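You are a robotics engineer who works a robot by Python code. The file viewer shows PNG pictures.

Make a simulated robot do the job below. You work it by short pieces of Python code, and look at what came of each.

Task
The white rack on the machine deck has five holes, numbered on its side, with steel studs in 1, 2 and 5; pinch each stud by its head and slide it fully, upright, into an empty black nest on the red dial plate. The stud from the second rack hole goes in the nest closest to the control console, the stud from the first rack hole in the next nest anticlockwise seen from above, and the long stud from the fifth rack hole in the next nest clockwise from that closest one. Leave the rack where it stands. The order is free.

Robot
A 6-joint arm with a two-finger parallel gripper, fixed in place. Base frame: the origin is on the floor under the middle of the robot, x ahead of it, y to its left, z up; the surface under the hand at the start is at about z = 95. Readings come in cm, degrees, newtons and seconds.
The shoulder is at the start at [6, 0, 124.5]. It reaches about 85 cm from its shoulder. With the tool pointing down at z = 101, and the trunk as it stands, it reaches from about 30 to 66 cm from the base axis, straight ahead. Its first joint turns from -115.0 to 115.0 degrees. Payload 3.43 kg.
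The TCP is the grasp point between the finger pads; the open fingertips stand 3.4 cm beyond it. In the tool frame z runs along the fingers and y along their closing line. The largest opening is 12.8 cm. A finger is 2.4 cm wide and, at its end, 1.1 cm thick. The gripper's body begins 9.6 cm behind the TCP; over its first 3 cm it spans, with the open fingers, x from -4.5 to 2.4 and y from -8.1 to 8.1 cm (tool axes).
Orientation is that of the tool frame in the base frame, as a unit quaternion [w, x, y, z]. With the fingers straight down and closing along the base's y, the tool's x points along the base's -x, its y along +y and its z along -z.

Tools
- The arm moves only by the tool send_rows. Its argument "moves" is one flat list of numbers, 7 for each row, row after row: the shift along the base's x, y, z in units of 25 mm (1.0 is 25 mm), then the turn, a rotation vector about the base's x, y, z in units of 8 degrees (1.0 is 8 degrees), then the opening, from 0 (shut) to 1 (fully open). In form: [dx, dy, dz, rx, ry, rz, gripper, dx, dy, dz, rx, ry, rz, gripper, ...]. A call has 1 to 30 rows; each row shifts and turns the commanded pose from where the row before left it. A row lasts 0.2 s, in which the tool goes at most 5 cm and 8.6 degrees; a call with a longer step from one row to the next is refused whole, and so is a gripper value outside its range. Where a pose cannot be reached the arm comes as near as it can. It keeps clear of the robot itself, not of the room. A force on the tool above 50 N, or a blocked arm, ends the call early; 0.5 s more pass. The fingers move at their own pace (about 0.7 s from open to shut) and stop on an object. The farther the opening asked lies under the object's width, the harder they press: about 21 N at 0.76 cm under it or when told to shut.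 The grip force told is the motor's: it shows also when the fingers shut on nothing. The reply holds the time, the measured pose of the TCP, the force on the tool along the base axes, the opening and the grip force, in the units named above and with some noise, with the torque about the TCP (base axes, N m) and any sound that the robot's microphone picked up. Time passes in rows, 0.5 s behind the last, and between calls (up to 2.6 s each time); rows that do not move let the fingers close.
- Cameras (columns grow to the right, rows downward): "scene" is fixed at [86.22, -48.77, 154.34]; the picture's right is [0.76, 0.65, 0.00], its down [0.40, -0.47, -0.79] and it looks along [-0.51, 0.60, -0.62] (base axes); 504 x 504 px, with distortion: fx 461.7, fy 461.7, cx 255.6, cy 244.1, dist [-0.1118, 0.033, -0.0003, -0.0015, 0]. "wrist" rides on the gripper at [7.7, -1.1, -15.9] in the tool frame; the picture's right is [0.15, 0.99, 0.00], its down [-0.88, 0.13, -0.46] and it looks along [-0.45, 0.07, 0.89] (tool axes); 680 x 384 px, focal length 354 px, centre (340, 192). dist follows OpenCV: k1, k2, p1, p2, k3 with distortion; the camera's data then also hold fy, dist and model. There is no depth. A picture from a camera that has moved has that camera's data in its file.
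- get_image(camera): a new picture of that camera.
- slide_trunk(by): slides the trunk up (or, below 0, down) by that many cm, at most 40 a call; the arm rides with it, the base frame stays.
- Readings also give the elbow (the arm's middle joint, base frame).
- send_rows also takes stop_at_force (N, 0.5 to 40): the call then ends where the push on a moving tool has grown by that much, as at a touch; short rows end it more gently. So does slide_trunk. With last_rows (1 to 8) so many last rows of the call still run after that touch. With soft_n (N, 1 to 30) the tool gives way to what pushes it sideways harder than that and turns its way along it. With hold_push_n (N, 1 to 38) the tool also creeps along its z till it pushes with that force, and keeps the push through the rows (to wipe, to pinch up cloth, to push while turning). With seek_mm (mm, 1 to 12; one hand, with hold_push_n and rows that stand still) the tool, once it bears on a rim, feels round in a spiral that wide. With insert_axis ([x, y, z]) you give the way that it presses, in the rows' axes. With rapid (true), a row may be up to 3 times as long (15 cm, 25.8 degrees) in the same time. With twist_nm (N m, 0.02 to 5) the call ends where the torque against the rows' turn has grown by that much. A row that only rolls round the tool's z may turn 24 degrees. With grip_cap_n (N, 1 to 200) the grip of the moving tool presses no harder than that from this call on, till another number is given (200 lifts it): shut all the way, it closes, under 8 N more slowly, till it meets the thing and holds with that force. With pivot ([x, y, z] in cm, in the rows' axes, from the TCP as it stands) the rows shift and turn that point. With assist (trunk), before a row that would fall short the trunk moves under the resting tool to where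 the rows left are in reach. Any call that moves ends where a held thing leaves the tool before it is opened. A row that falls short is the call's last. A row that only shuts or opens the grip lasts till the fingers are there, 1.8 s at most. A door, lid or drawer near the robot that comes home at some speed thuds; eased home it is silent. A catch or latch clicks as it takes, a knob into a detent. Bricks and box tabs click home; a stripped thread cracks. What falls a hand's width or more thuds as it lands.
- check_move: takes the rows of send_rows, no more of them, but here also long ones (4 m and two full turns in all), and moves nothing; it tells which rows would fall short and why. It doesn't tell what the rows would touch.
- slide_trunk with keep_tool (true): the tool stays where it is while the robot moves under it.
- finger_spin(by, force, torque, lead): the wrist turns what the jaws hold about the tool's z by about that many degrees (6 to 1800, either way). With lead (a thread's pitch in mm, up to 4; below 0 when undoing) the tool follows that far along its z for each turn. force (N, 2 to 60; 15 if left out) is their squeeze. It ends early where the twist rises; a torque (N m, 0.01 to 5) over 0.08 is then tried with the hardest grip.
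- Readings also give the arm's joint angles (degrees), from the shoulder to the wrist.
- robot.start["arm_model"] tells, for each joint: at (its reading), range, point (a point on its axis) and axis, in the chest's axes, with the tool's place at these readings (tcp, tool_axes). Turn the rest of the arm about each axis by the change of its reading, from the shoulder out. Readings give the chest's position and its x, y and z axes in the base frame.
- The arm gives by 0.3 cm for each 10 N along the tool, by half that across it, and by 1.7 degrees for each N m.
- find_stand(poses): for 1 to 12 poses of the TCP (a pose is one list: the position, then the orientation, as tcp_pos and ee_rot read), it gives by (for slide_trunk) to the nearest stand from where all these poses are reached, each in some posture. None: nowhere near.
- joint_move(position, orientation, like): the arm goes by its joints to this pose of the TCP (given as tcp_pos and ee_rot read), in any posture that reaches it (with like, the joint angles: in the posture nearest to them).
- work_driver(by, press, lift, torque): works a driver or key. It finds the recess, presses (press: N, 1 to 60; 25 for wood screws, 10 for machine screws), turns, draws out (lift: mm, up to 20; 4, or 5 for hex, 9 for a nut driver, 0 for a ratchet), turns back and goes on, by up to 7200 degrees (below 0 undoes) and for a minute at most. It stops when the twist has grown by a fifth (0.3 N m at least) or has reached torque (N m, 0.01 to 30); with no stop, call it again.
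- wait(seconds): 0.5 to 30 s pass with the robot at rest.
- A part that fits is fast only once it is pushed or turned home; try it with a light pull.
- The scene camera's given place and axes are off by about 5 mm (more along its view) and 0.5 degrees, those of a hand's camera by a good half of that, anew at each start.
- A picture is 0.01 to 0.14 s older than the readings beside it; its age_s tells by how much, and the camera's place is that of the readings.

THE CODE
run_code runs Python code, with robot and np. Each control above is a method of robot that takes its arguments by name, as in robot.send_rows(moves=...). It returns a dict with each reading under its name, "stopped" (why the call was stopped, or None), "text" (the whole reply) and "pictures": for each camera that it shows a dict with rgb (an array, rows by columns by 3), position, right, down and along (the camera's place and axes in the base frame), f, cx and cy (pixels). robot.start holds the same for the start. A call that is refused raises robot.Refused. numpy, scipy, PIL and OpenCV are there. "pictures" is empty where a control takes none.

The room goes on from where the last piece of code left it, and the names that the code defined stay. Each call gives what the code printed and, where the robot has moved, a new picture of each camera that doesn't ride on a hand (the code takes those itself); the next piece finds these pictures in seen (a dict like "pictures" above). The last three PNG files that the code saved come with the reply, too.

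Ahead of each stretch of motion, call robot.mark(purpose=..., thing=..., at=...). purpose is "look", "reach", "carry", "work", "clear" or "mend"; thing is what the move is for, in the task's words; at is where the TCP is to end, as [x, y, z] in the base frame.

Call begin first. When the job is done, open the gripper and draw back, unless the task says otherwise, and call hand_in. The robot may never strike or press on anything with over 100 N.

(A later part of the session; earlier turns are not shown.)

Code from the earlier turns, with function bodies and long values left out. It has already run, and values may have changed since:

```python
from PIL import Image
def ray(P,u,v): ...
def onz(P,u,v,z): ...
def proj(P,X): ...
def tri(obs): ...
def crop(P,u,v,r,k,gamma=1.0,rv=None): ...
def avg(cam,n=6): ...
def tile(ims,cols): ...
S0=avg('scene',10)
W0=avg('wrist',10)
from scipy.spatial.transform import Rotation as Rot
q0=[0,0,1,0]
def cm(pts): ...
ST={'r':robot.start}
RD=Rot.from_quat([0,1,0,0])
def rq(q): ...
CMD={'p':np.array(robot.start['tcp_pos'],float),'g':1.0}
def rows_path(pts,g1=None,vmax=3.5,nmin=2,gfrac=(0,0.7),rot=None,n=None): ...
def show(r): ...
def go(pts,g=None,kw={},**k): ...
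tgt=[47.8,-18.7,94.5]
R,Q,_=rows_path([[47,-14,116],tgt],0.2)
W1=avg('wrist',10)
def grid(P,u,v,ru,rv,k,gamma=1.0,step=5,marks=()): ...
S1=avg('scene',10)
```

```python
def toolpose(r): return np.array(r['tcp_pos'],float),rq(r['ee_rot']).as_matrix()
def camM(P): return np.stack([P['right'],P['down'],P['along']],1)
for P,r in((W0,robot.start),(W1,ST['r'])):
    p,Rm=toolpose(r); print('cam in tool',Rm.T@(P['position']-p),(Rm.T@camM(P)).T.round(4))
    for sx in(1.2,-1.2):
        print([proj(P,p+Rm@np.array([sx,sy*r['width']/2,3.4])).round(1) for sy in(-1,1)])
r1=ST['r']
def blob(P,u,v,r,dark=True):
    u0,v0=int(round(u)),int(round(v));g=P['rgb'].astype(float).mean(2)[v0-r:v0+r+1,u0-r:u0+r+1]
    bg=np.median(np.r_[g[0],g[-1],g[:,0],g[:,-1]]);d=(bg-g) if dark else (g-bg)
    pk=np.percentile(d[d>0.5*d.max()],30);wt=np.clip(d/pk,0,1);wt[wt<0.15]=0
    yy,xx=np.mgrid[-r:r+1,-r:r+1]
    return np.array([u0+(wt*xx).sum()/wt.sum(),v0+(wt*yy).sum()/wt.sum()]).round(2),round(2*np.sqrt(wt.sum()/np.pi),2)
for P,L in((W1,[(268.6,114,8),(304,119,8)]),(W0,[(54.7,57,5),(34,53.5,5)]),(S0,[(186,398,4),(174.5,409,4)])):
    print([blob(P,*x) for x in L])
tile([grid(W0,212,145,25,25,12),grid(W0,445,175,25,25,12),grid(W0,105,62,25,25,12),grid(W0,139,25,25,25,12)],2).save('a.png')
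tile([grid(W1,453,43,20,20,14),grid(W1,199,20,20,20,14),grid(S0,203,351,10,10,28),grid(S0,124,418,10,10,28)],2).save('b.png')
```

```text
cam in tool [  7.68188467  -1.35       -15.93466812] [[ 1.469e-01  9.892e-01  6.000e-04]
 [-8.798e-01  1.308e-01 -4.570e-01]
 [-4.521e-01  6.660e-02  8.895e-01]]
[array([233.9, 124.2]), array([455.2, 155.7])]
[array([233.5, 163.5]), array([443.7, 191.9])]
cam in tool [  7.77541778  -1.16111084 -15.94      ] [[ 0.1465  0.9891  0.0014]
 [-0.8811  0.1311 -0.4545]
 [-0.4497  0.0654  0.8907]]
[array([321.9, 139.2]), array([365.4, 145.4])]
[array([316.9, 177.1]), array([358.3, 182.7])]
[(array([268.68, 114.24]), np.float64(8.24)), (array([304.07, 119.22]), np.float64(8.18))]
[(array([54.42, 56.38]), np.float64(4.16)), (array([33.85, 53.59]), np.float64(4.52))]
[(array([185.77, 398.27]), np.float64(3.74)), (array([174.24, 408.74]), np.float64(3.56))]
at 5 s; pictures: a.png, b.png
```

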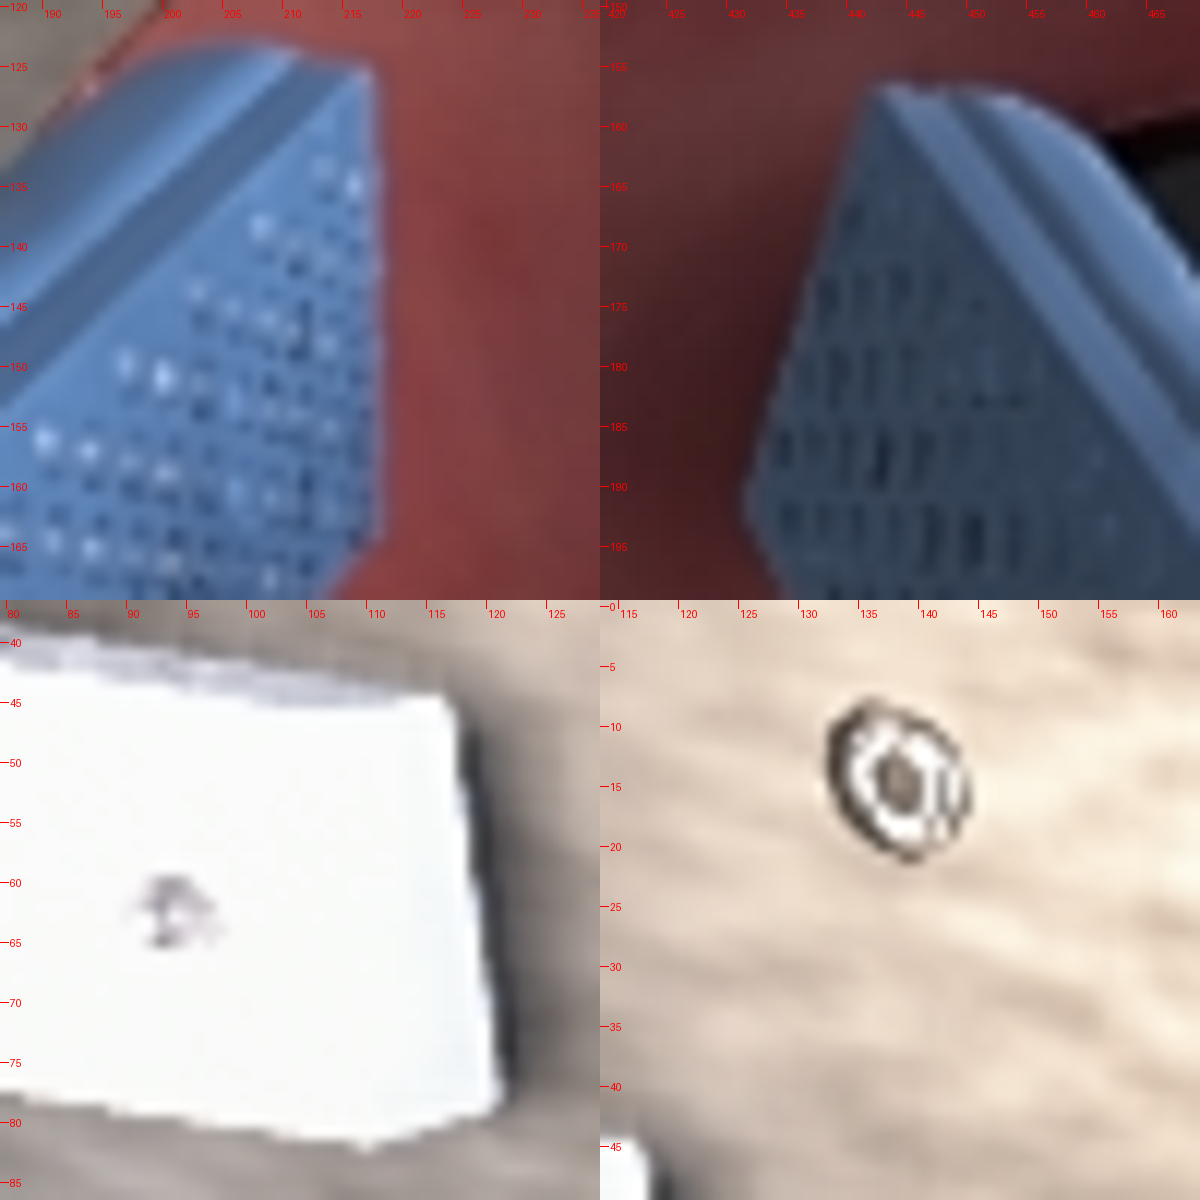

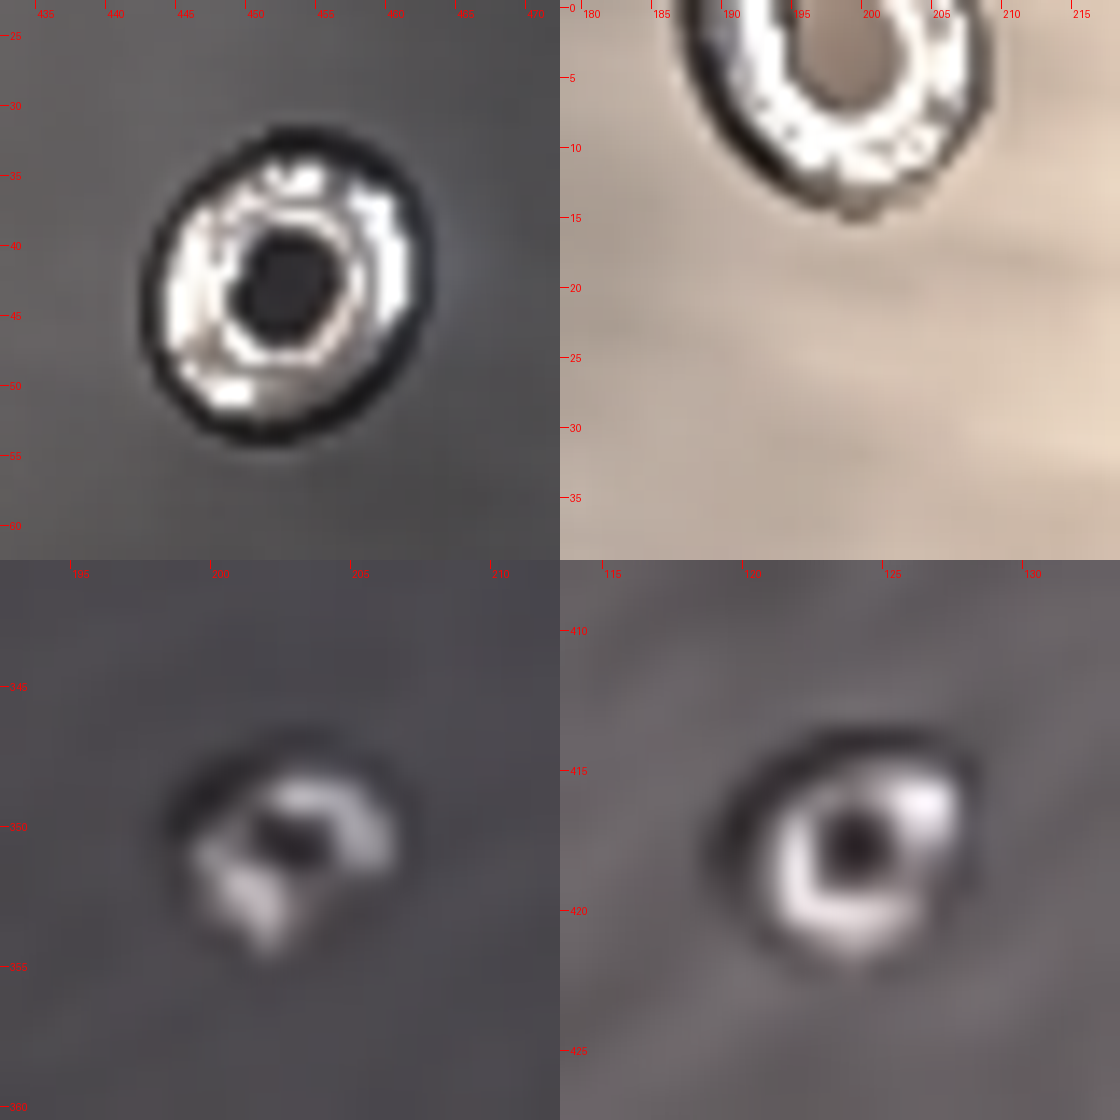

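```python
from scipy.optimize import least_squares
C_T=np.array([7.7,-1.1,-15.9])
R_TC=RD.as_matrix().T@camM(W0)   # camera axes in the tool frame (start pose taken as straight down)
u_,_,vt=np.linalg.svd(R_TC);R_TC=u_@vt
def vtool(P):
    Rm=camM(P)@R_TC.T; u_,_,vt=np.linalg.svd(Rm);Rm=u_@vt
    return P['position']-Rm@C_T,Rm
def corr(P,x):
    Q=dict(P);M=camM(P);Q['position']=P['position']+M@x[:3];M2=M@Rot.from_rotvec(np.radians(x[3:6])).as_matrix()
    Q['right'],Q['down'],Q['along']=M2.T;return Q
V={'W0':W0,'W1':W1,'S':S0}
OBS=[('h3','W0',54.42,56.38,.3),('h3','W1',304.07,119.22,.2),('h3','S',185.77,398.27,.25),
('h4','W0',33.85,53.59,.3),('h4','W1',268.68,114.24,.2),('h4','S',174.24,408.74,.25),
('scA','W0',138.4,14.6,.3),('scA','W1',452.7,43.1,.3),('scA','S',202.9,350.6,.3),
('scB','W1',198.8,2.8,.5),('scB','S',124,417.7,.3),
('c1','W0',109.8,82.2,.8),('c1','W1',390.5,159.6,.5),('c1','S',225.0,379.3,.7),
('c2','W1',209.4,135.8,.5),('c2','S',164.3,436.3,.7),
('c3','W1',208.3,73.2,.6),('c3','S',144.7,419.2,.7),
('c4','W1',402.6,100.5,.6),('c4','S',205.3,364.6,.6),
('n5','W0',322.6,107.1,.3),('n5','S',310.3,229.3,.8)]
FING=[('W0',12.79,1,-1,217.5,125.0),('W0',12.79,1,1,442.0,156.3),('W0',12.79,-1,-1,218.3,164.3),('W0',12.79,-1,1,431.3,192.5),
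('W1',2.54,1,-1,308.6,137.7),('W1',2.54,1,1,355.3,144.4)]
def bundle(verbose=True):
    global XW,XS,PT,EF
    names=sorted({o[0] for o in OBS})
    x0=[0]*13
    for n in names: x0+=list(tri([(V[o[1]],o[2],o[3]) for o in OBS if o[0]==n])[0])
    def res(x):
        C={k:corr(P,x[6:12] if k[0]=='S' else x[:6]) for k,P in V.items()}
        r=list(x[:3]/0.35)+list(x[3:6]/0.35)+list(x[6:9]/np.array([.5,.5,1.]))+list(x[9:12]/0.5)+[(x[12]-0.1)/0.1]
        for n,k,u,v,sg in OBS:
            i=13+3*names.index(n); r+=list((proj(C[k],x[i:i+3])-[u,v])/sg)
        for k,w,sx,sy,u,v in FING:
            p,Rm=vtool(V[k]); r+=list((proj(C[k],p+Rm@np.array([1.2*sx,sy*(w/2+x[12]),3.4]))-[u,v])/0.5)
        return np.array(r)
    s=least_squares(res,np.array(x0,float));x=s.x
    sd=np.sqrt(np.diag(np.linalg.inv(s.jac.T@s.jac)))
    XW,XS,EF=x[:6],x[6:12],x[12];PT={n:x[13+3*i:16+3*i] for i,n in enumerate(names)}
    if verbose:
        print('wrist',XW.round(3),sd[:6].round(3));print('scene',XS.round(3),sd[6:12].round(3),'e',round(EF,3),'cost',round(s.cost,1))
        for i,n in enumerate(names): print(n,PT[n].round(3),sd[13+3*i:16+3*i].round(3))
        rr=s.fun[13:].reshape(-1,2)
        print([(o[0],o[1],q.round(1).tolist()) for o,q in zip(OBS+FING,rr) if abs(q).max()>1.5])
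bundle()
print(vtool(W0)[0],vtool(W1)[0])
```

```text
wrist [ 0.527 -0.016 -0.072 -0.045  0.14   0.112] [0.049 0.056 0.088 0.152 0.125 0.091]
scene [ 0.268  0.031  0.075 -0.343  0.371 -0.182] [0.365 0.396 0.531 0.25  0.221 0.351] e 0.08 cost 5.4
c1 [ 50.336 -13.697  83.01 ] [0.081 0.058 0.18 ]
c2 [ 50.421 -28.601  82.867] [0.096 0.067 0.243]
c3 [ 45.518 -28.604  82.764] [0.071 0.075 0.262]
c4 [ 45.404 -13.749  82.953] [0.071 0.073 0.239]
h3 [ 47.941 -21.145  82.944] [0.063 0.021 0.185]
h4 [ 47.945 -23.933  82.943] [0.064 0.025 0.199]
n5 [46.045 17.651 97.109] [0.11  0.054 0.334]
scA [ 40.971 -10.202  80.048] [0.06  0.059 0.149]
scB [ 40.971 -30.087  80.035] [0.05  0.075 0.27 ]
[]
[ 44.11  18.65 120.71] [ 47.82460225 -18.92265455  94.53383252]
at 5 s; pictures: none, as the robot has not moved
```

```python
def cw(P): return corr(P,XW)
def cs(P): return corr(P,XS)
def circ(P,c,r,n=40): return [proj(P,np.array(c)+r*np.array([np.cos(a),np.sin(a),0])) for a in np.linspace(0,2*np.pi,n)]
def over(P,C,X,ru,k,curves,gamma=1.0,rv=None):
    from PIL import ImageDraw
    rv=rv or ru
    u,v=proj(C,X).round().astype(int);m=grid(P,int(u),int(v),ru,rv,k,gamma);d=ImageDraw.Draw(m)
    cols=[(255,0,0),(0,255,0),(0,120,255),(255,255,0),(255,0,255),(0,255,255)]
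    for j,c in enumerate(curves):
        d.line([((x-(u-ru)+.5)*k,(y-(v-rv)+.5)*k) for x,y in c],fill=cols[j%6])
    return m
dy=(PT['h3']-PT['h4']);dy[2]=0;dy*=2.8/np.linalg.norm(dy);mid=(PT['h3']+PT['h4'])/2
SP={1:mid+2.5*dy,2:mid+1.5*dy,5:mid-1.5*dy};print(SP)
ims=[]
for P,C,ru,k in((W1,cw(W1),10,24),(W0,cw(W0),10,24),(S1,cs(S1),8,30)):
    for i in(1,2,5):
        X=SP[i];ims.append(over(P,C,X,ru,k,[circ(C,X,.42),circ(C,X+[0,0,.4],.42),circ(C,X+[0,0,.8],.2)],1.5))
tile(ims,3).save('a.png')
```

```text
{1: array([ 47.93346767, -15.53901808,  82.94344091]), 2: array([ 47.93724234, -18.33901554,  82.94344091]), 5: array([ 47.94856638, -26.7390079 ,  82.94344091])}
at 5 s; pictures: a.png
```

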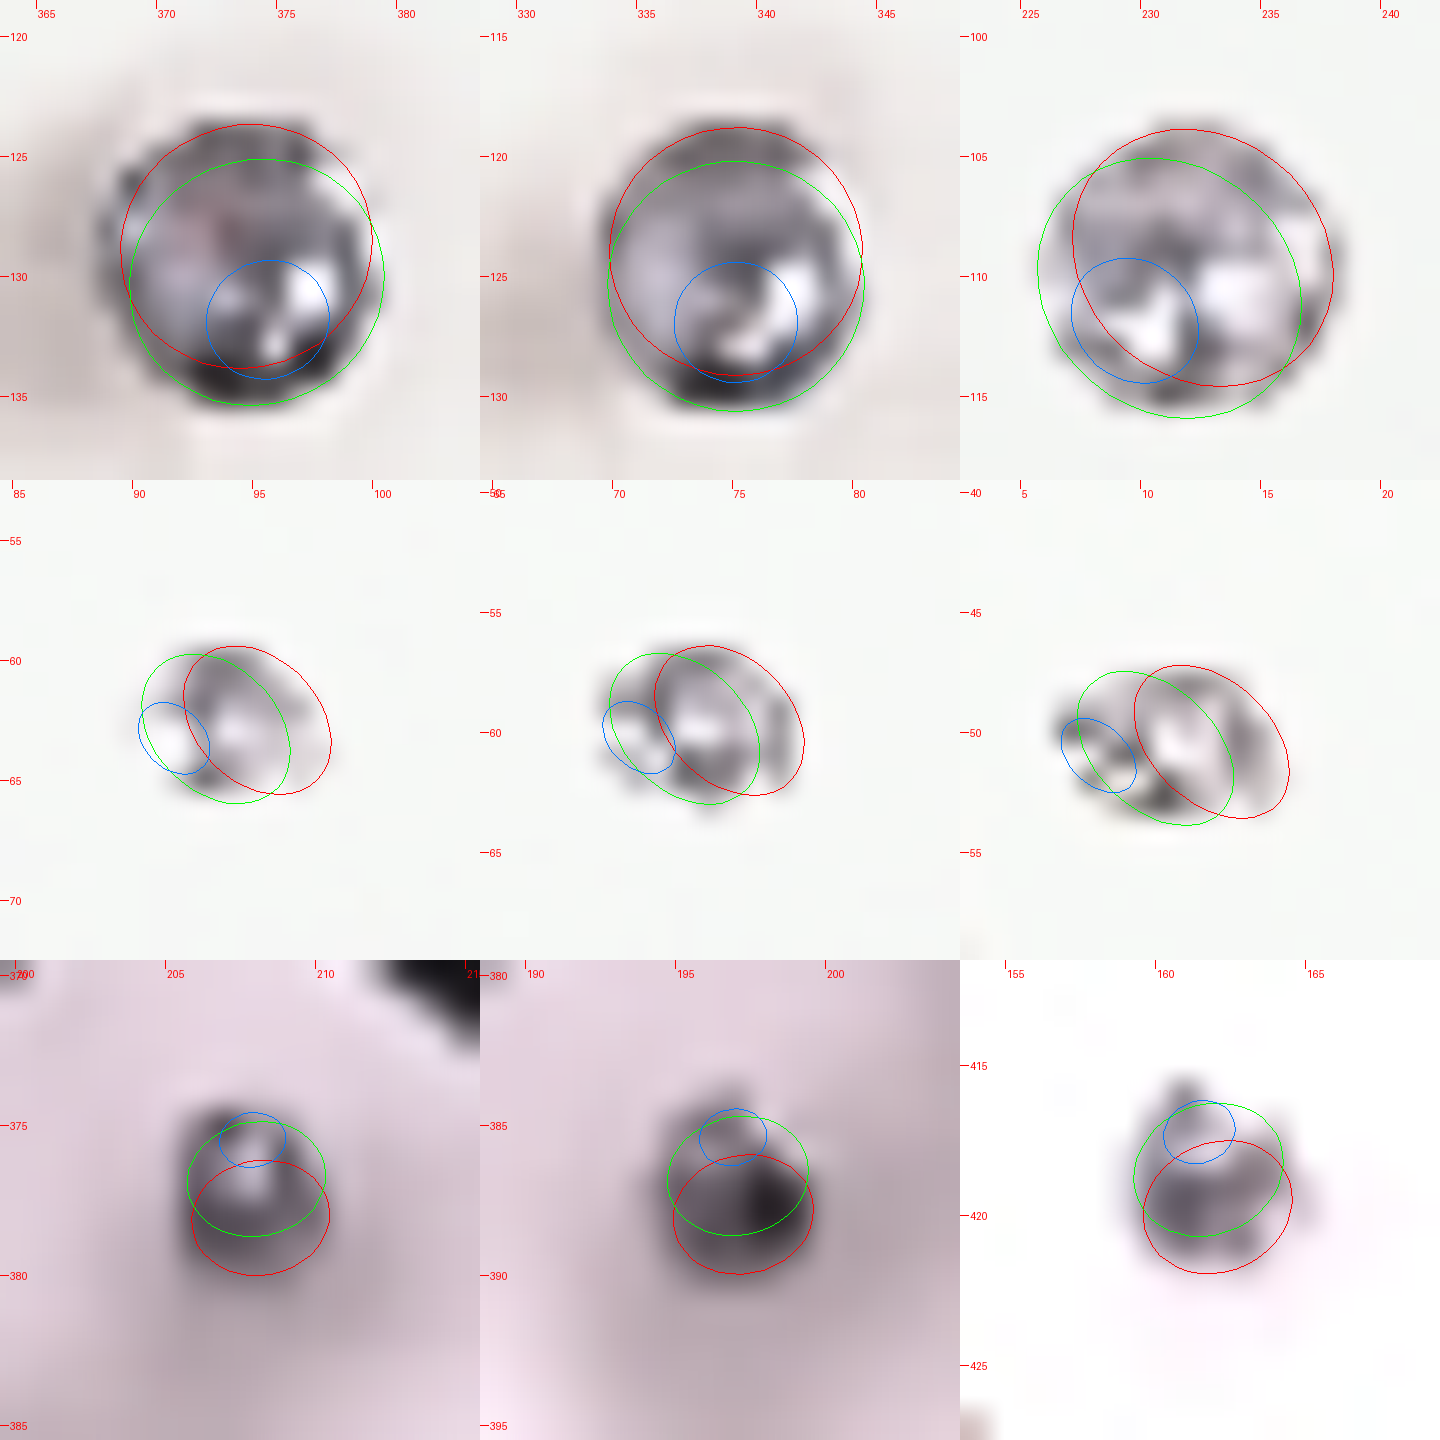

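```python
CMD['p']=vtool(W1)[0].copy()
robot.mark(purpose='reach',thing='stud in the second rack hole',at=[47.94,-18.35,86.45])
r=go([[47.94,-18.35,87.7]],0.14,vmax=2.0)
W2=avg('wrist',10);S2=avg('scene',10);print(vtool(W2)[0],Rot.from_matrix(vtool(W2)[1]@RD.as_matrix().T).as_rotvec(degrees=True))
Image.fromarray(W2['rgb']).resize((1360,768),Image.LANCZOS).save('w.png')
C=cw(W2);X=SP[2]
over(W2,C,X,55,13,[circ(C,X,.42),circ(C,X+[0,0,.4],.42),circ(C,PT['h3'],.31),circ(C,SP[1],.42)],1.3,35).save('a.png')
```

```text
{'stopped': None, 'clock': 6.7, 'tcp_pos': [48.22, -18.11, 87.67], 'ee_rot': [-0.002, -0.001, 1.0, -0.001], 'contact_force': [-0.7, 0.3, 0.3], 'ft_torque': [-0.02, 0.02, 0.0], 'width': 1.88, 'grip_force': 0.1, 'joint angles': [23.3, 58.9, 0.0, 90.0, -0.1, 31.4, -23.3], 'chest position': [-0.03, 0.04, 124.44]}
[ 48.0724112  -18.22461629  87.77712726] [ 0.00757473  0.24676889 -0.05022772]
at 7 s; pictures: scene, w.png, a.png
```

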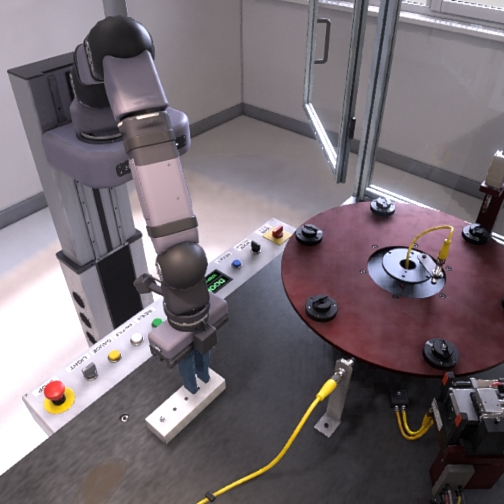

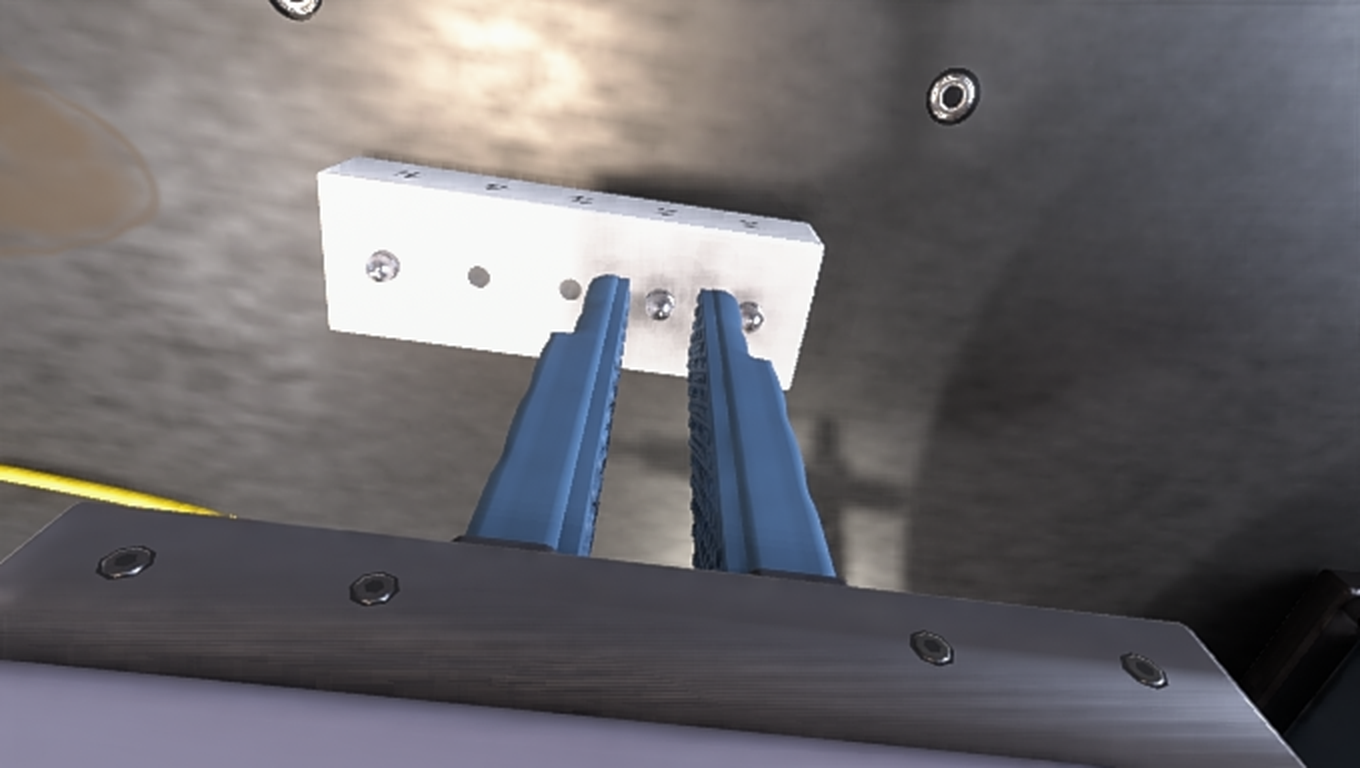

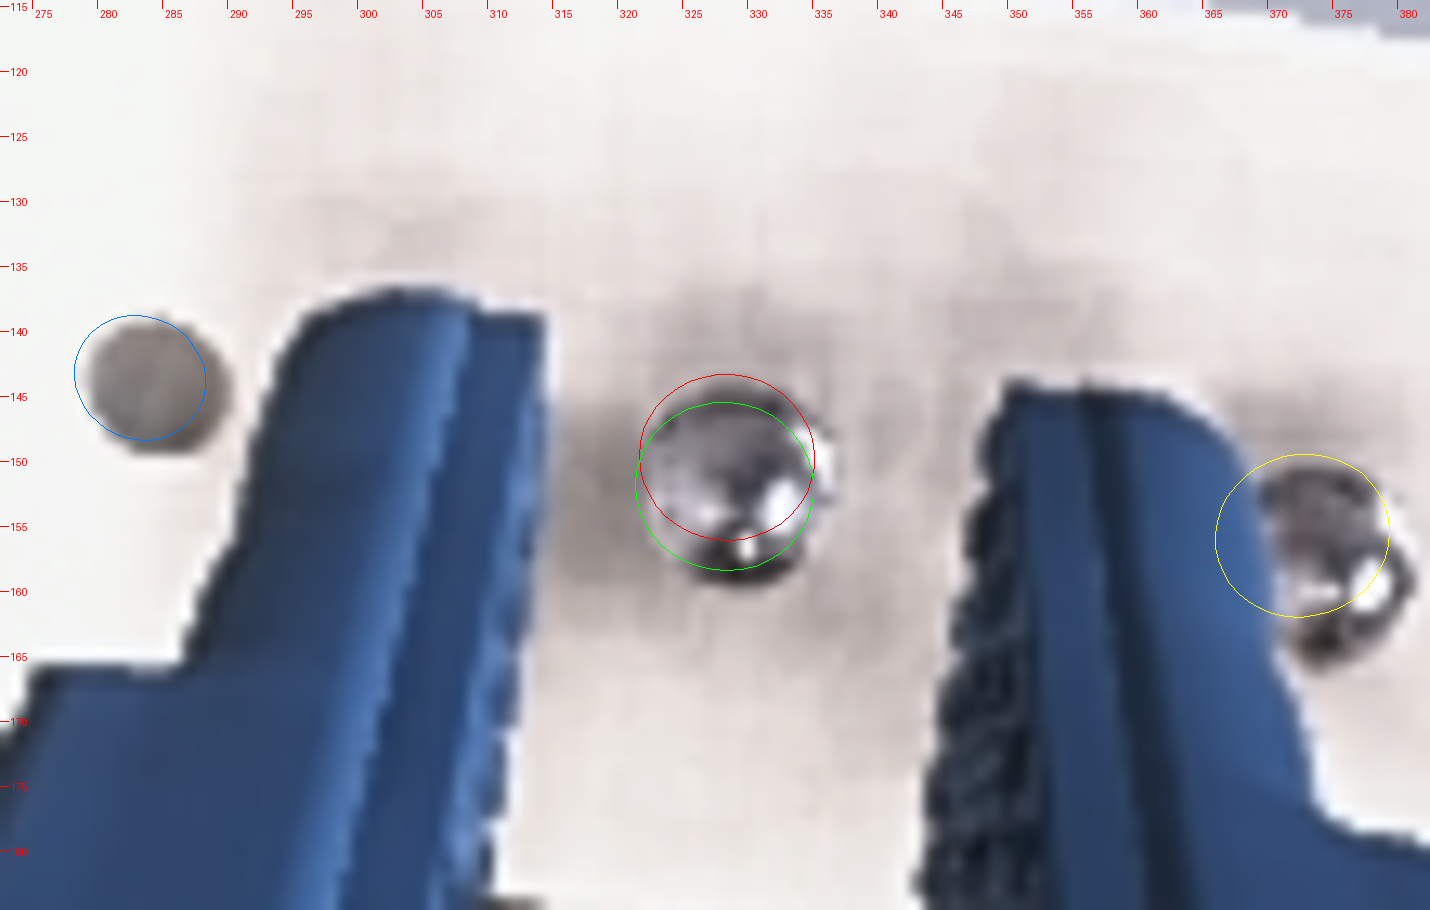

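```python
def bundle(verbose=True):
    global XW,XS,PT,EF,DV
    names=sorted({o[0] for o in OBS}); wv=[k for k in V if k[0]=='W']
    x0=[0]*(13+6*len(wv));n0=len(x0)
    for n in names:
        ob=[(V[o[1]],o[2],o[3]) for o in OBS if o[0]==n]
        x0+=list(tri(ob)[0])
    def cams(x):
        C={}
        for k,P in V.items():
            if k[0]=='S': C[k]=corr(P,x[6:12])
            else: i=13+6*wv.index(k); C[k]=corr(corr(P,x[i:i+6]),x[:6])
        return C
    def res(x):
        C=cams(x)
        r=list(x[:3]/0.35)+list(x[3:6]/0.35)+list(x[6:9]/np.array([.5,.5,1.]))+list(x[9:12]/0.5)+[(x[12]-0.1)/0.1]
        r+=list((x[13:n0].reshape(-1,6)/np.array([.06]*3+[.12]*3)).ravel())
        for n,k,u,v,sg in OBS:
            i=n0+3*names.index(n); r+=list((proj(C[k],x[i:i+3])-[u,v])/sg)
        for k,w,sx,sy,u,v in FING:
            p,Rm=vtool(V[k]); r+=list((proj(corr(V[k],x[:6]),p+Rm@np.array([1.2*sx,sy*(w/2+x[12]),3.4]))-[u,v])/0.5)
        g=lambda n:x[n0+3*names.index(n):n0+3*names.index(n)+3]
        zs=[g(n)[2] for n in('h4','c1','c2','c3','c4','h2','h1','h5') if n in names]
        r+=[(z-g('h3')[2])/0.02 for z in zs]
        return np.array(r)
    s=least_squares(res,np.array(x0,float));x=s.x
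    sd=np.sqrt(np.diag(np.linalg.inv(s.jac.T@s.jac)))
    XW,XS,EF=x[:6],x[6:12],x[12];PT={n:x[n0+3*i:n0+3+3*i] for i,n in enumerate(names)}
    DV={k:x[13+6*i:19+6*i] for i,k in enumerate(wv)}
    if verbose:
        print('wrist',XW.round(3),sd[:6].round(3));print('scene',XS.round(3),'e',round(EF,3),'cost',round(s.cost,1))
        for i,n in enumerate(names): print(n,PT[n].round(3),sd[n0+3*i:n0+3+3*i].round(3))
        rr=s.fun[n0:n0+2*len(OBS+FING)].reshape(-1,2)
        print([(o[0],o[1],q.round(1).tolist()) for o,q in zip(OBS+FING,rr) if abs(q).max()>1.8])
def truetool(k): return vtool(corr(V[k],DV[k]))
def truecam(k): return corr(corr(V[k],DV[k]),XW)
print(blob(W2,284.5,144.5,7),blob(W2,239,138,9),blob(W2,476,48,6))
tile([grid(W2,u,v,12,12,16) for u,v in[(160,88),(411,122),(395,194),(165,164),(476,48),(190,133)]],3).save('a.png')
grid(S2,194,388,20,20,24).save('b.png')
```

```text
(array([284.95, 144.56]), np.float64(10.88)) (array([238.94, 138.04]), np.float64(10.65)) (array([476.  ,  48.04]), np.float64(10.72))
at 7 s; pictures: a.png, b.png
```

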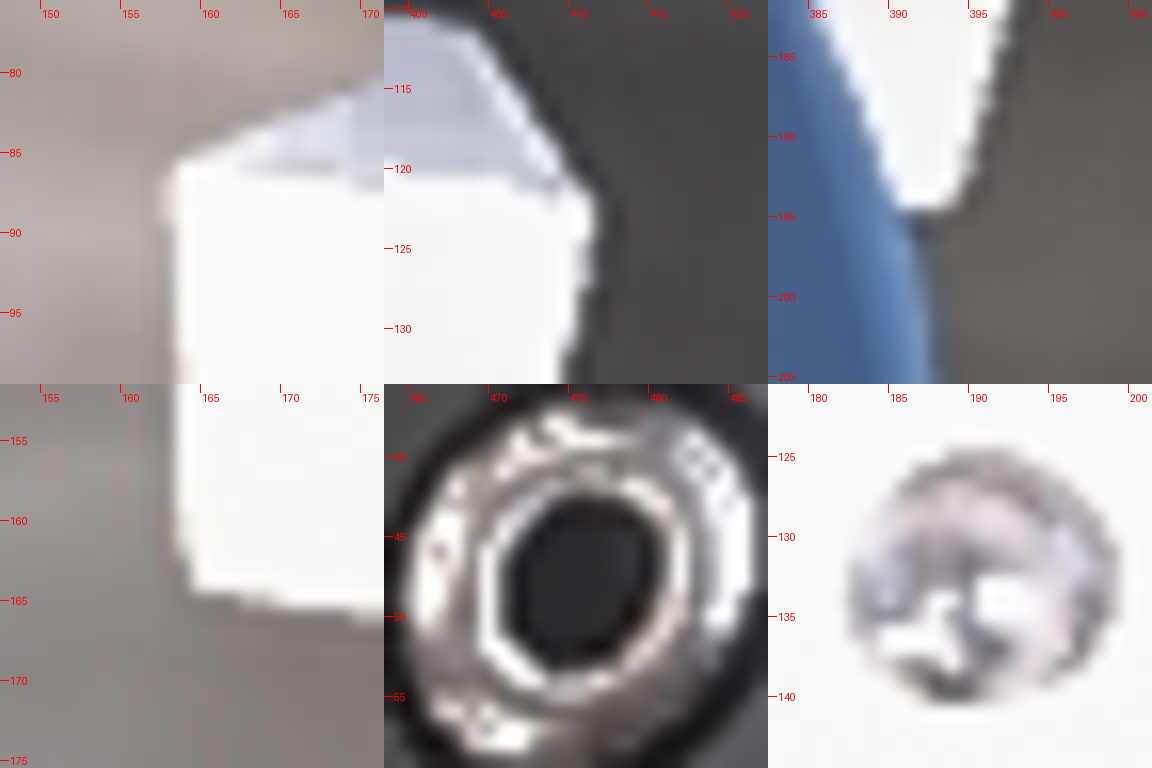

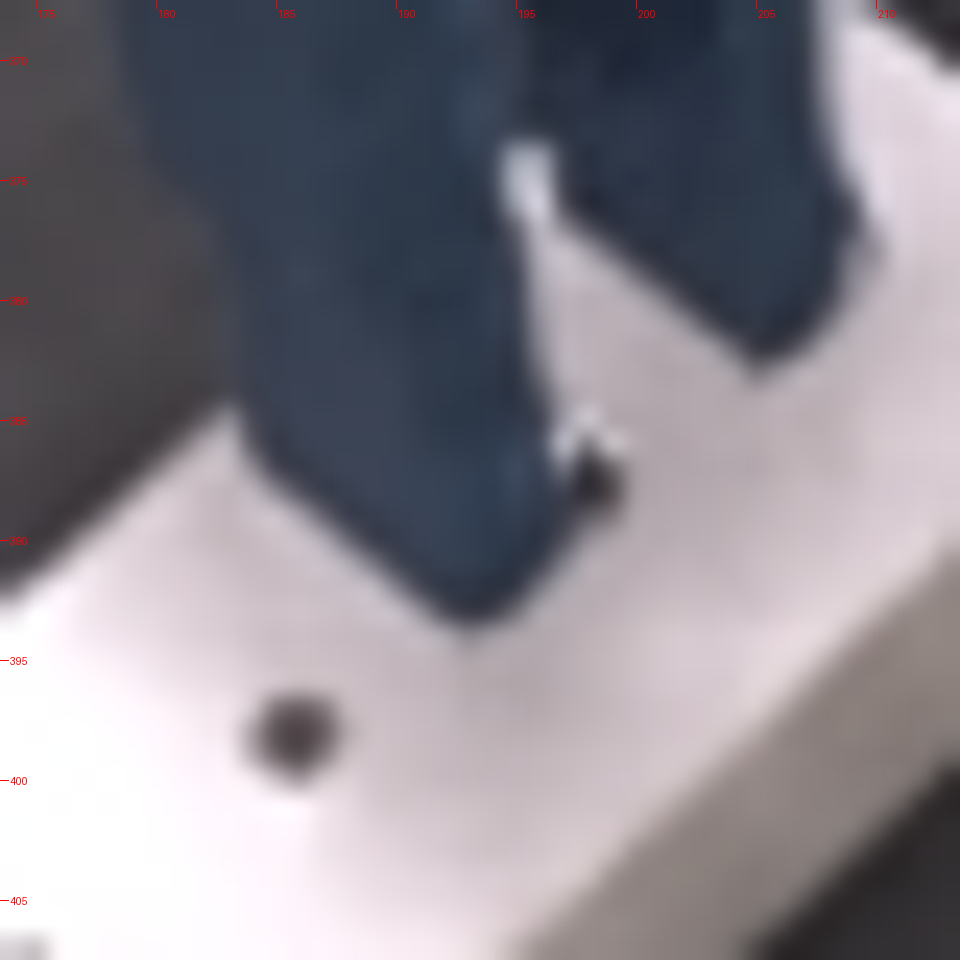

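```python
V['W2']=W2
OBS+=[('h3','W2',284.8,144.5,.2),('h4','W2',238.94,138.04,.2),('scA','W2',476,48.04,.3),('c3','W2',158.0,85.6,.6),('c4','W2',411.7,121.6,.6),('c1','W2',394.2,194.9,.6),('c2','W2',164.0,164.5,.6)]
FING+=[('W2',1.83,1,-1,314.5,138.6),('W2',1.83,1,1,349.6,143.7)]
bundle()
p,Rm=truetool('W2');print(p,Rot.from_matrix(Rm@RD.as_matrix().T).as_rotvec(degrees=True))
dy=(PT['h3']-PT['h4']);dy[2]=0;print(np.linalg.norm(dy));mid=(PT['h3']+PT['h4'])/2
SP={1:mid+2.5*dy,2:mid+1.5*dy,5:mid-1.5*dy};print(SP)
C=truecam('W2')
print('stud from image',onz(C,329.2,151.7,mid[2]+0.2),'tip centre',p+Rm@[0,0,3.4])
CS=cs(S2)
print([proj(CS,p+Rm@np.array([sx,sy,3.4])).round(1) for sx,sy in[(-1.2,1.0),(1.2,1.0),(-1.2,-1.0)]])
```

```text
wrist [ 0.532 -0.007 -0.109 -0.029  0.134  0.113] [0.06  0.079 0.073 0.216 0.156 0.104]
scene [ 0.246  0.047  0.429 -0.332  0.418  0.013] e 0.092 cost 8.1
c1 [ 50.321 -13.669  83.101] [0.094 0.069 0.158]
c2 [ 50.334 -28.49   83.098] [0.097 0.093 0.159]
c3 [ 45.447 -28.465  83.097] [0.079 0.092 0.16 ]
c4 [ 45.375 -13.709  83.099] [0.077 0.068 0.159]
h3 [ 47.901 -21.076  83.099] [0.08  0.062 0.158]
h4 [ 47.897 -23.859  83.101] [0.081 0.069 0.16 ]
n5 [46.067 17.641 97.063] [0.114 0.075 0.298]
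scA [ 40.965 -10.157  80.206] [0.078 0.067 0.145]
scB [ 40.947 -29.961  80.256] [0.084 0.106 0.221]
[]
[ 48.05214088 -18.26034755  87.756286  ] [-0.05743147  0.27091665  0.02378927]
2.7828406657935973
{1: array([ 47.90752174, -15.51081415,  83.10010097]), 2: array([ 47.90401428, -18.29365261,  83.10010097]), 5: array([ 47.8934919 , -26.64216797,  83.10010097])}
stud from image [ 47.89407548 -18.32372396  83.30010097] tip centre [ 48.03606513 -18.26375893  84.35632571]
[array([206.2, 384.4]), array([196.6, 377. ]), array([198.1, 391.7])]
at 7 s; pictures: none, as the robot has not moved
```

```python
def rows(steps,g=None,**kw):
    R=[]
    for s_ in steps:
        if len(s_)==4: CMD['g']=s_[3]
        elif g is not None: CMD['g']=g
        R+=[s_[0]/2.5,s_[1]/2.5,s_[2]/2.5,0,0,0,CMD['g']]
    r=robot.send_rows(moves=[float(x) for x in R],**kw);ST['r']=r
    CMD['p']=CMD['p']+np.sum([s_[:3] for s_ in steps],0);show(r)
    if r['stopped']: print(r['text'])
    return r
r=rows([(-.06,-.025,-.3),(-.06,-.025,-.35),(0,0,-.25)]+[(0,0,-.08)]*10,stop_at_force=2.5)
W3=avg('wrist',8);print(vtool(W3)[0],Rot.from_matrix(vtool(W3)[1]@RD.as_matrix().T).as_rotvec(degrees=True))
grid(W3,330,155,55,35,13,1.3).save('a.png')
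```

```text
{'stopped': "stopped in row 13: the force on the tool changed by as much as was asked; the commanded pose now lies on the row's line, as far along as the tool got", 'clock': 9.8, 'tcp_pos': [47.79, -18.14, 86.29], 'ee_rot': [-0.002, -0.001, 1.0, -0.001], 'contact_force': [-0.2, -0.6, 0.6], 'ft_torque': [0.01, 0.02, -0.01], 'width': 1.88, 'grip_force': 0.0, 'joint angles': [23.6, 61.0, 0.0, 89.2, -0.1, 30.0, -23.5], 'chest position': [-0.04, 0.04, 124.44]}
clock: 9.8
tcp_pos: [47.79, -18.14, 86.29]
ee_rot: [-0.002, -0.001, 1.0, -0.001]
contact_force: [-0.2, -0.6, 0.6]
ft_torque: [0.01, 0.02, -0.01]
width: 1.88
grip_force: 0.0
joint angles: [23.6, 61.0, 0.0, 89.2, -0.1, 30.0, -23.5]
elbow: [31.41, -11.1, 135.49]
joints allow a turn about the tool's z of: [190.0, -150.0]
trunk travel left (down, up): [-92.5, 6.5]
chest position: [-0.04, 0.04, 124.44]
chest axes: [[1.0, 0.0, 0.0], [0.0, 1.0, 0.0], [0.0, 0.0, 1.0]]
stopped in row 13: the force on the tool changed by as much as was asked; the commanded pose now lies on the row's line, as far along as the tool got
[ 47.8726274  -18.34498955  86.24161147] [ 0.0302415   0.14148292 -0.09985245]
at 10 s; pictures: scene, a.png
```

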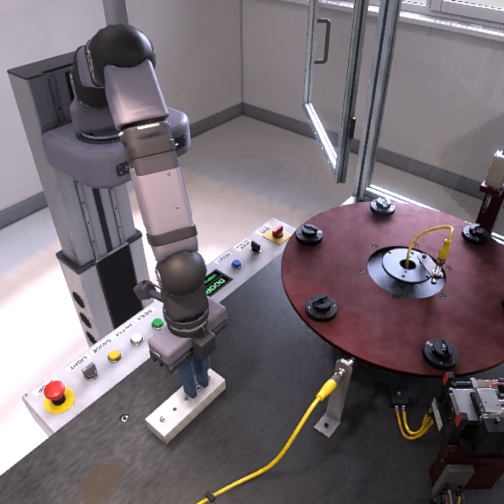

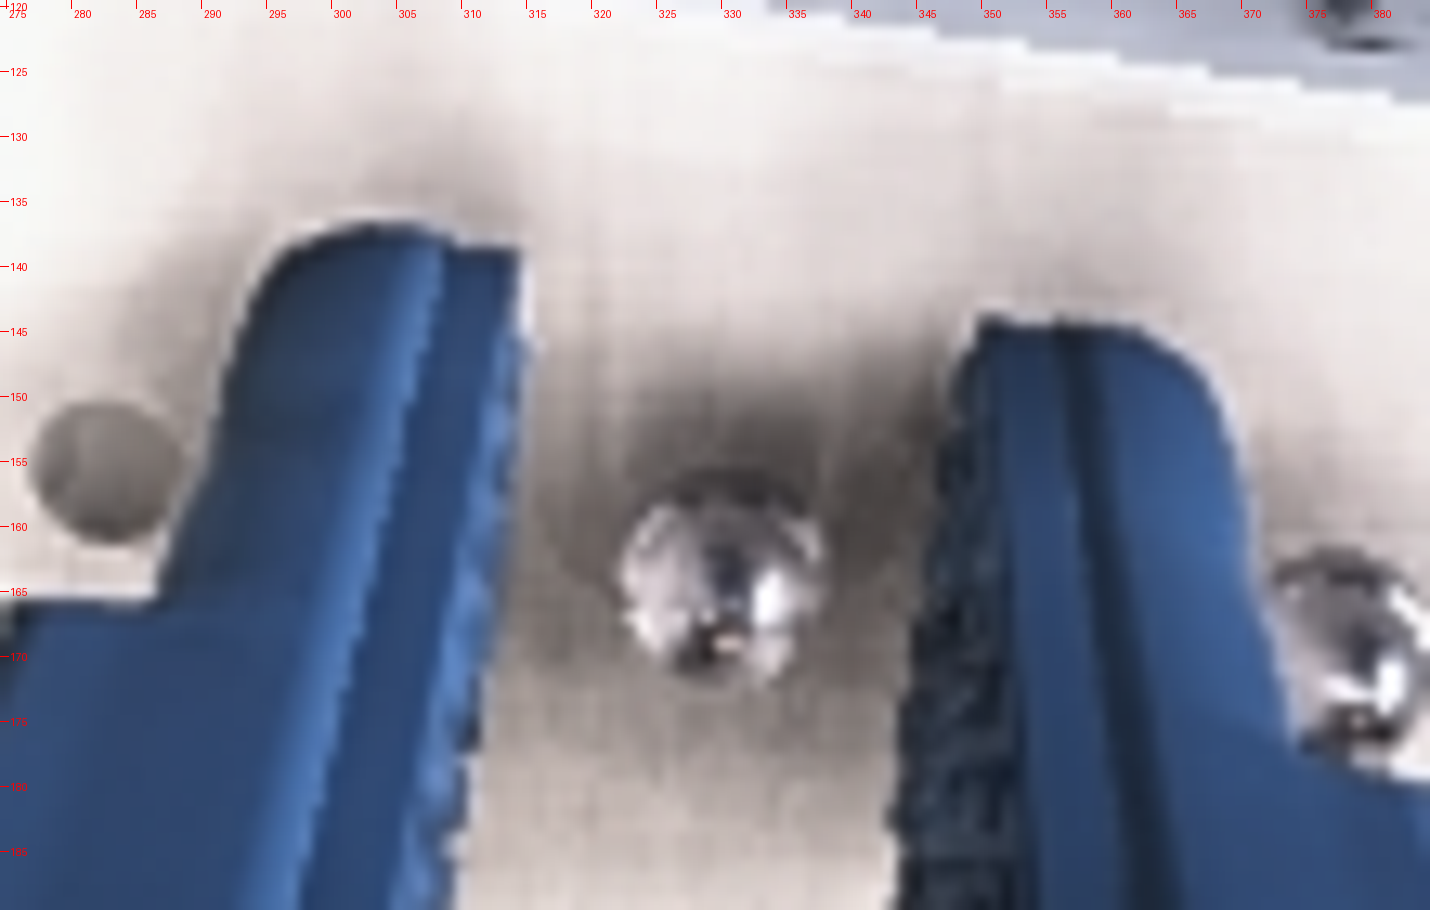

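```python
CMD['p']=vtool(W3)[0].copy()
r=rows([(0,0,0.02,0.09),(0,0,0,0.05),(0,0,0,0.0),(0,0,0,0.0)])
W4=avg('wrist',8);print(vtool(W4)[0],Rot.from_matrix(vtool(W4)[1]@RD.as_matrix().T).as_rotvec(degrees=True))
grid(W4,330,155,55,35,13,1.0).save('a.png')
```

```text
{'stopped': None, 'clock': 15.7, 'tcp_pos': [47.79, -18.14, 86.31], 'ee_rot': [-0.002, -0.001, 1.0, -0.001], 'contact_force': [0.5, -0.2, -0.1], 'ft_torque': [0.01, 0.0, 0.03], 'width': 0.84, 'grip_force': 6.7, 'joint angles': [23.6, 60.9, 0.0, 89.3, -0.1, 30.0, -23.5], 'chest position': [-0.03, 0.04, 124.44]}
[ 47.863121   -18.34660891  86.26173777] [ 0.02485562  0.13976417 -0.10077297]
at 16 s; pictures: scene, a.png
```

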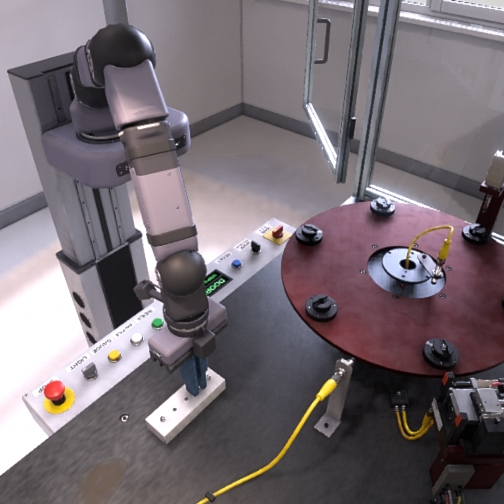

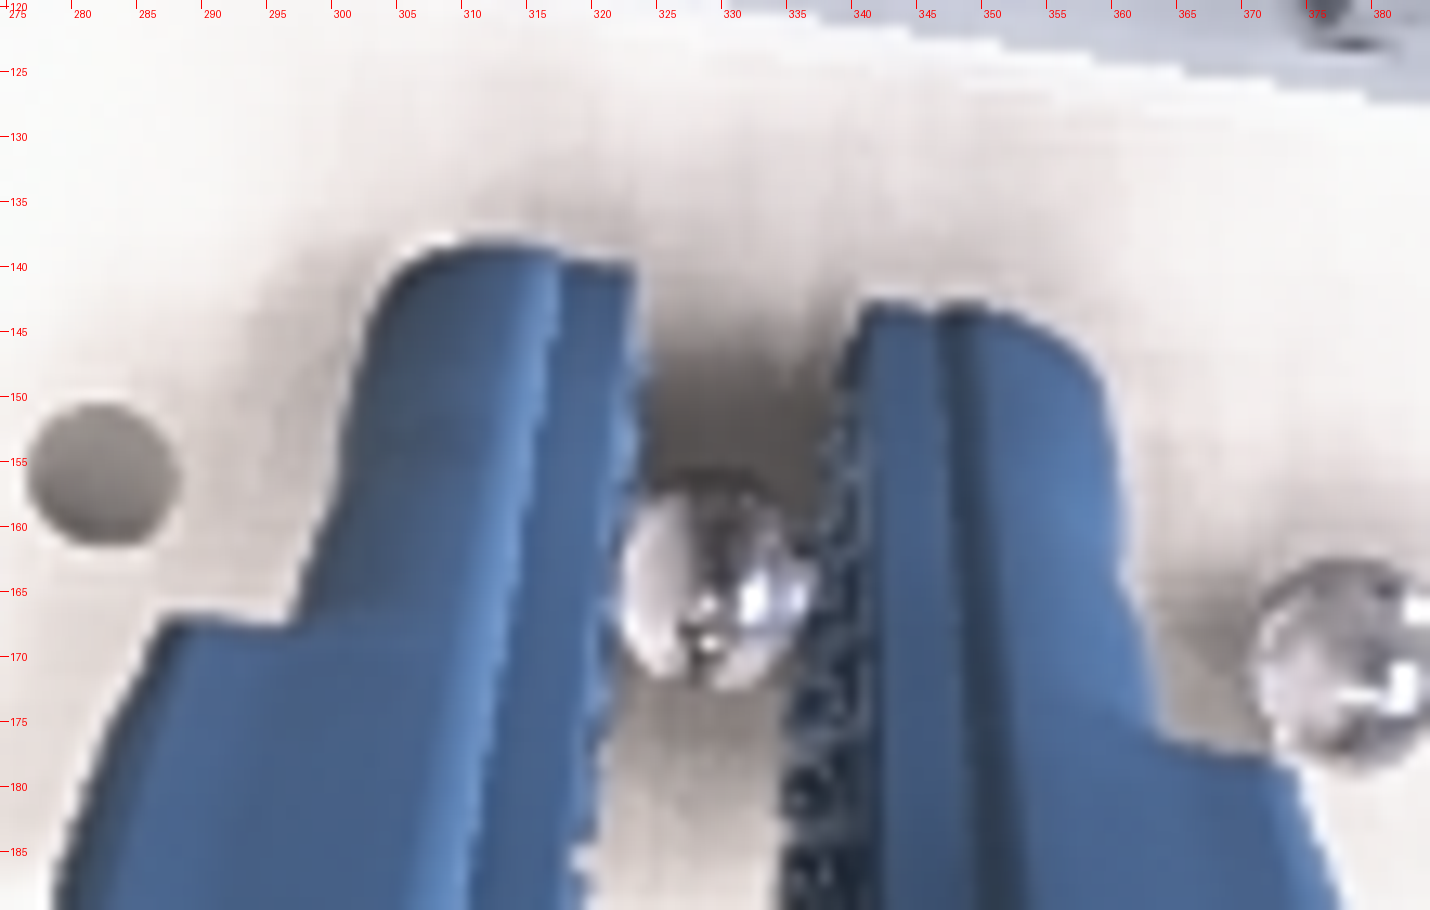

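```python
robot.mark(purpose='carry',thing='stud from the second rack hole',at=[46.07,17.64,101])
r=rows([(0,0,d) for d in(.1,.2,.35,.5,.65,.8,.9,.8,.5,.2)])
W5=avg('wrist',8);S5=avg('scene',12);print(vtool(W5)[0],Rot.from_matrix(vtool(W5)[1]@RD.as_matrix().T).as_rotvec(degrees=True))
grid(W5,330,150,55,35,13,1.0).save('a.png')
grid(S5,194,376,22,22,22).save('b.png')
```

```text
{'stopped': None, 'clock': 18.1, 'tcp_pos': [47.92, -18.41, 91.21], 'ee_rot': [-0.002, -0.001, 1.0, -0.001], 'contact_force': [-0.2, 0.1, 0.5], 'ft_torque': [0.03, -0.03, 0.02], 'width': 0.84, 'grip_force': 6.7, 'joint angles': [23.6, 53.3, 0.0, 92.6, -0.1, 34.3, -23.6], 'chest position': [-0.02, 0.04, 124.44]}
[ 47.8679737  -18.47598039  91.21729615] [0.08094031 0.18129354 0.0861753 ]
at 18 s; pictures: scene, a.png, b.png
```

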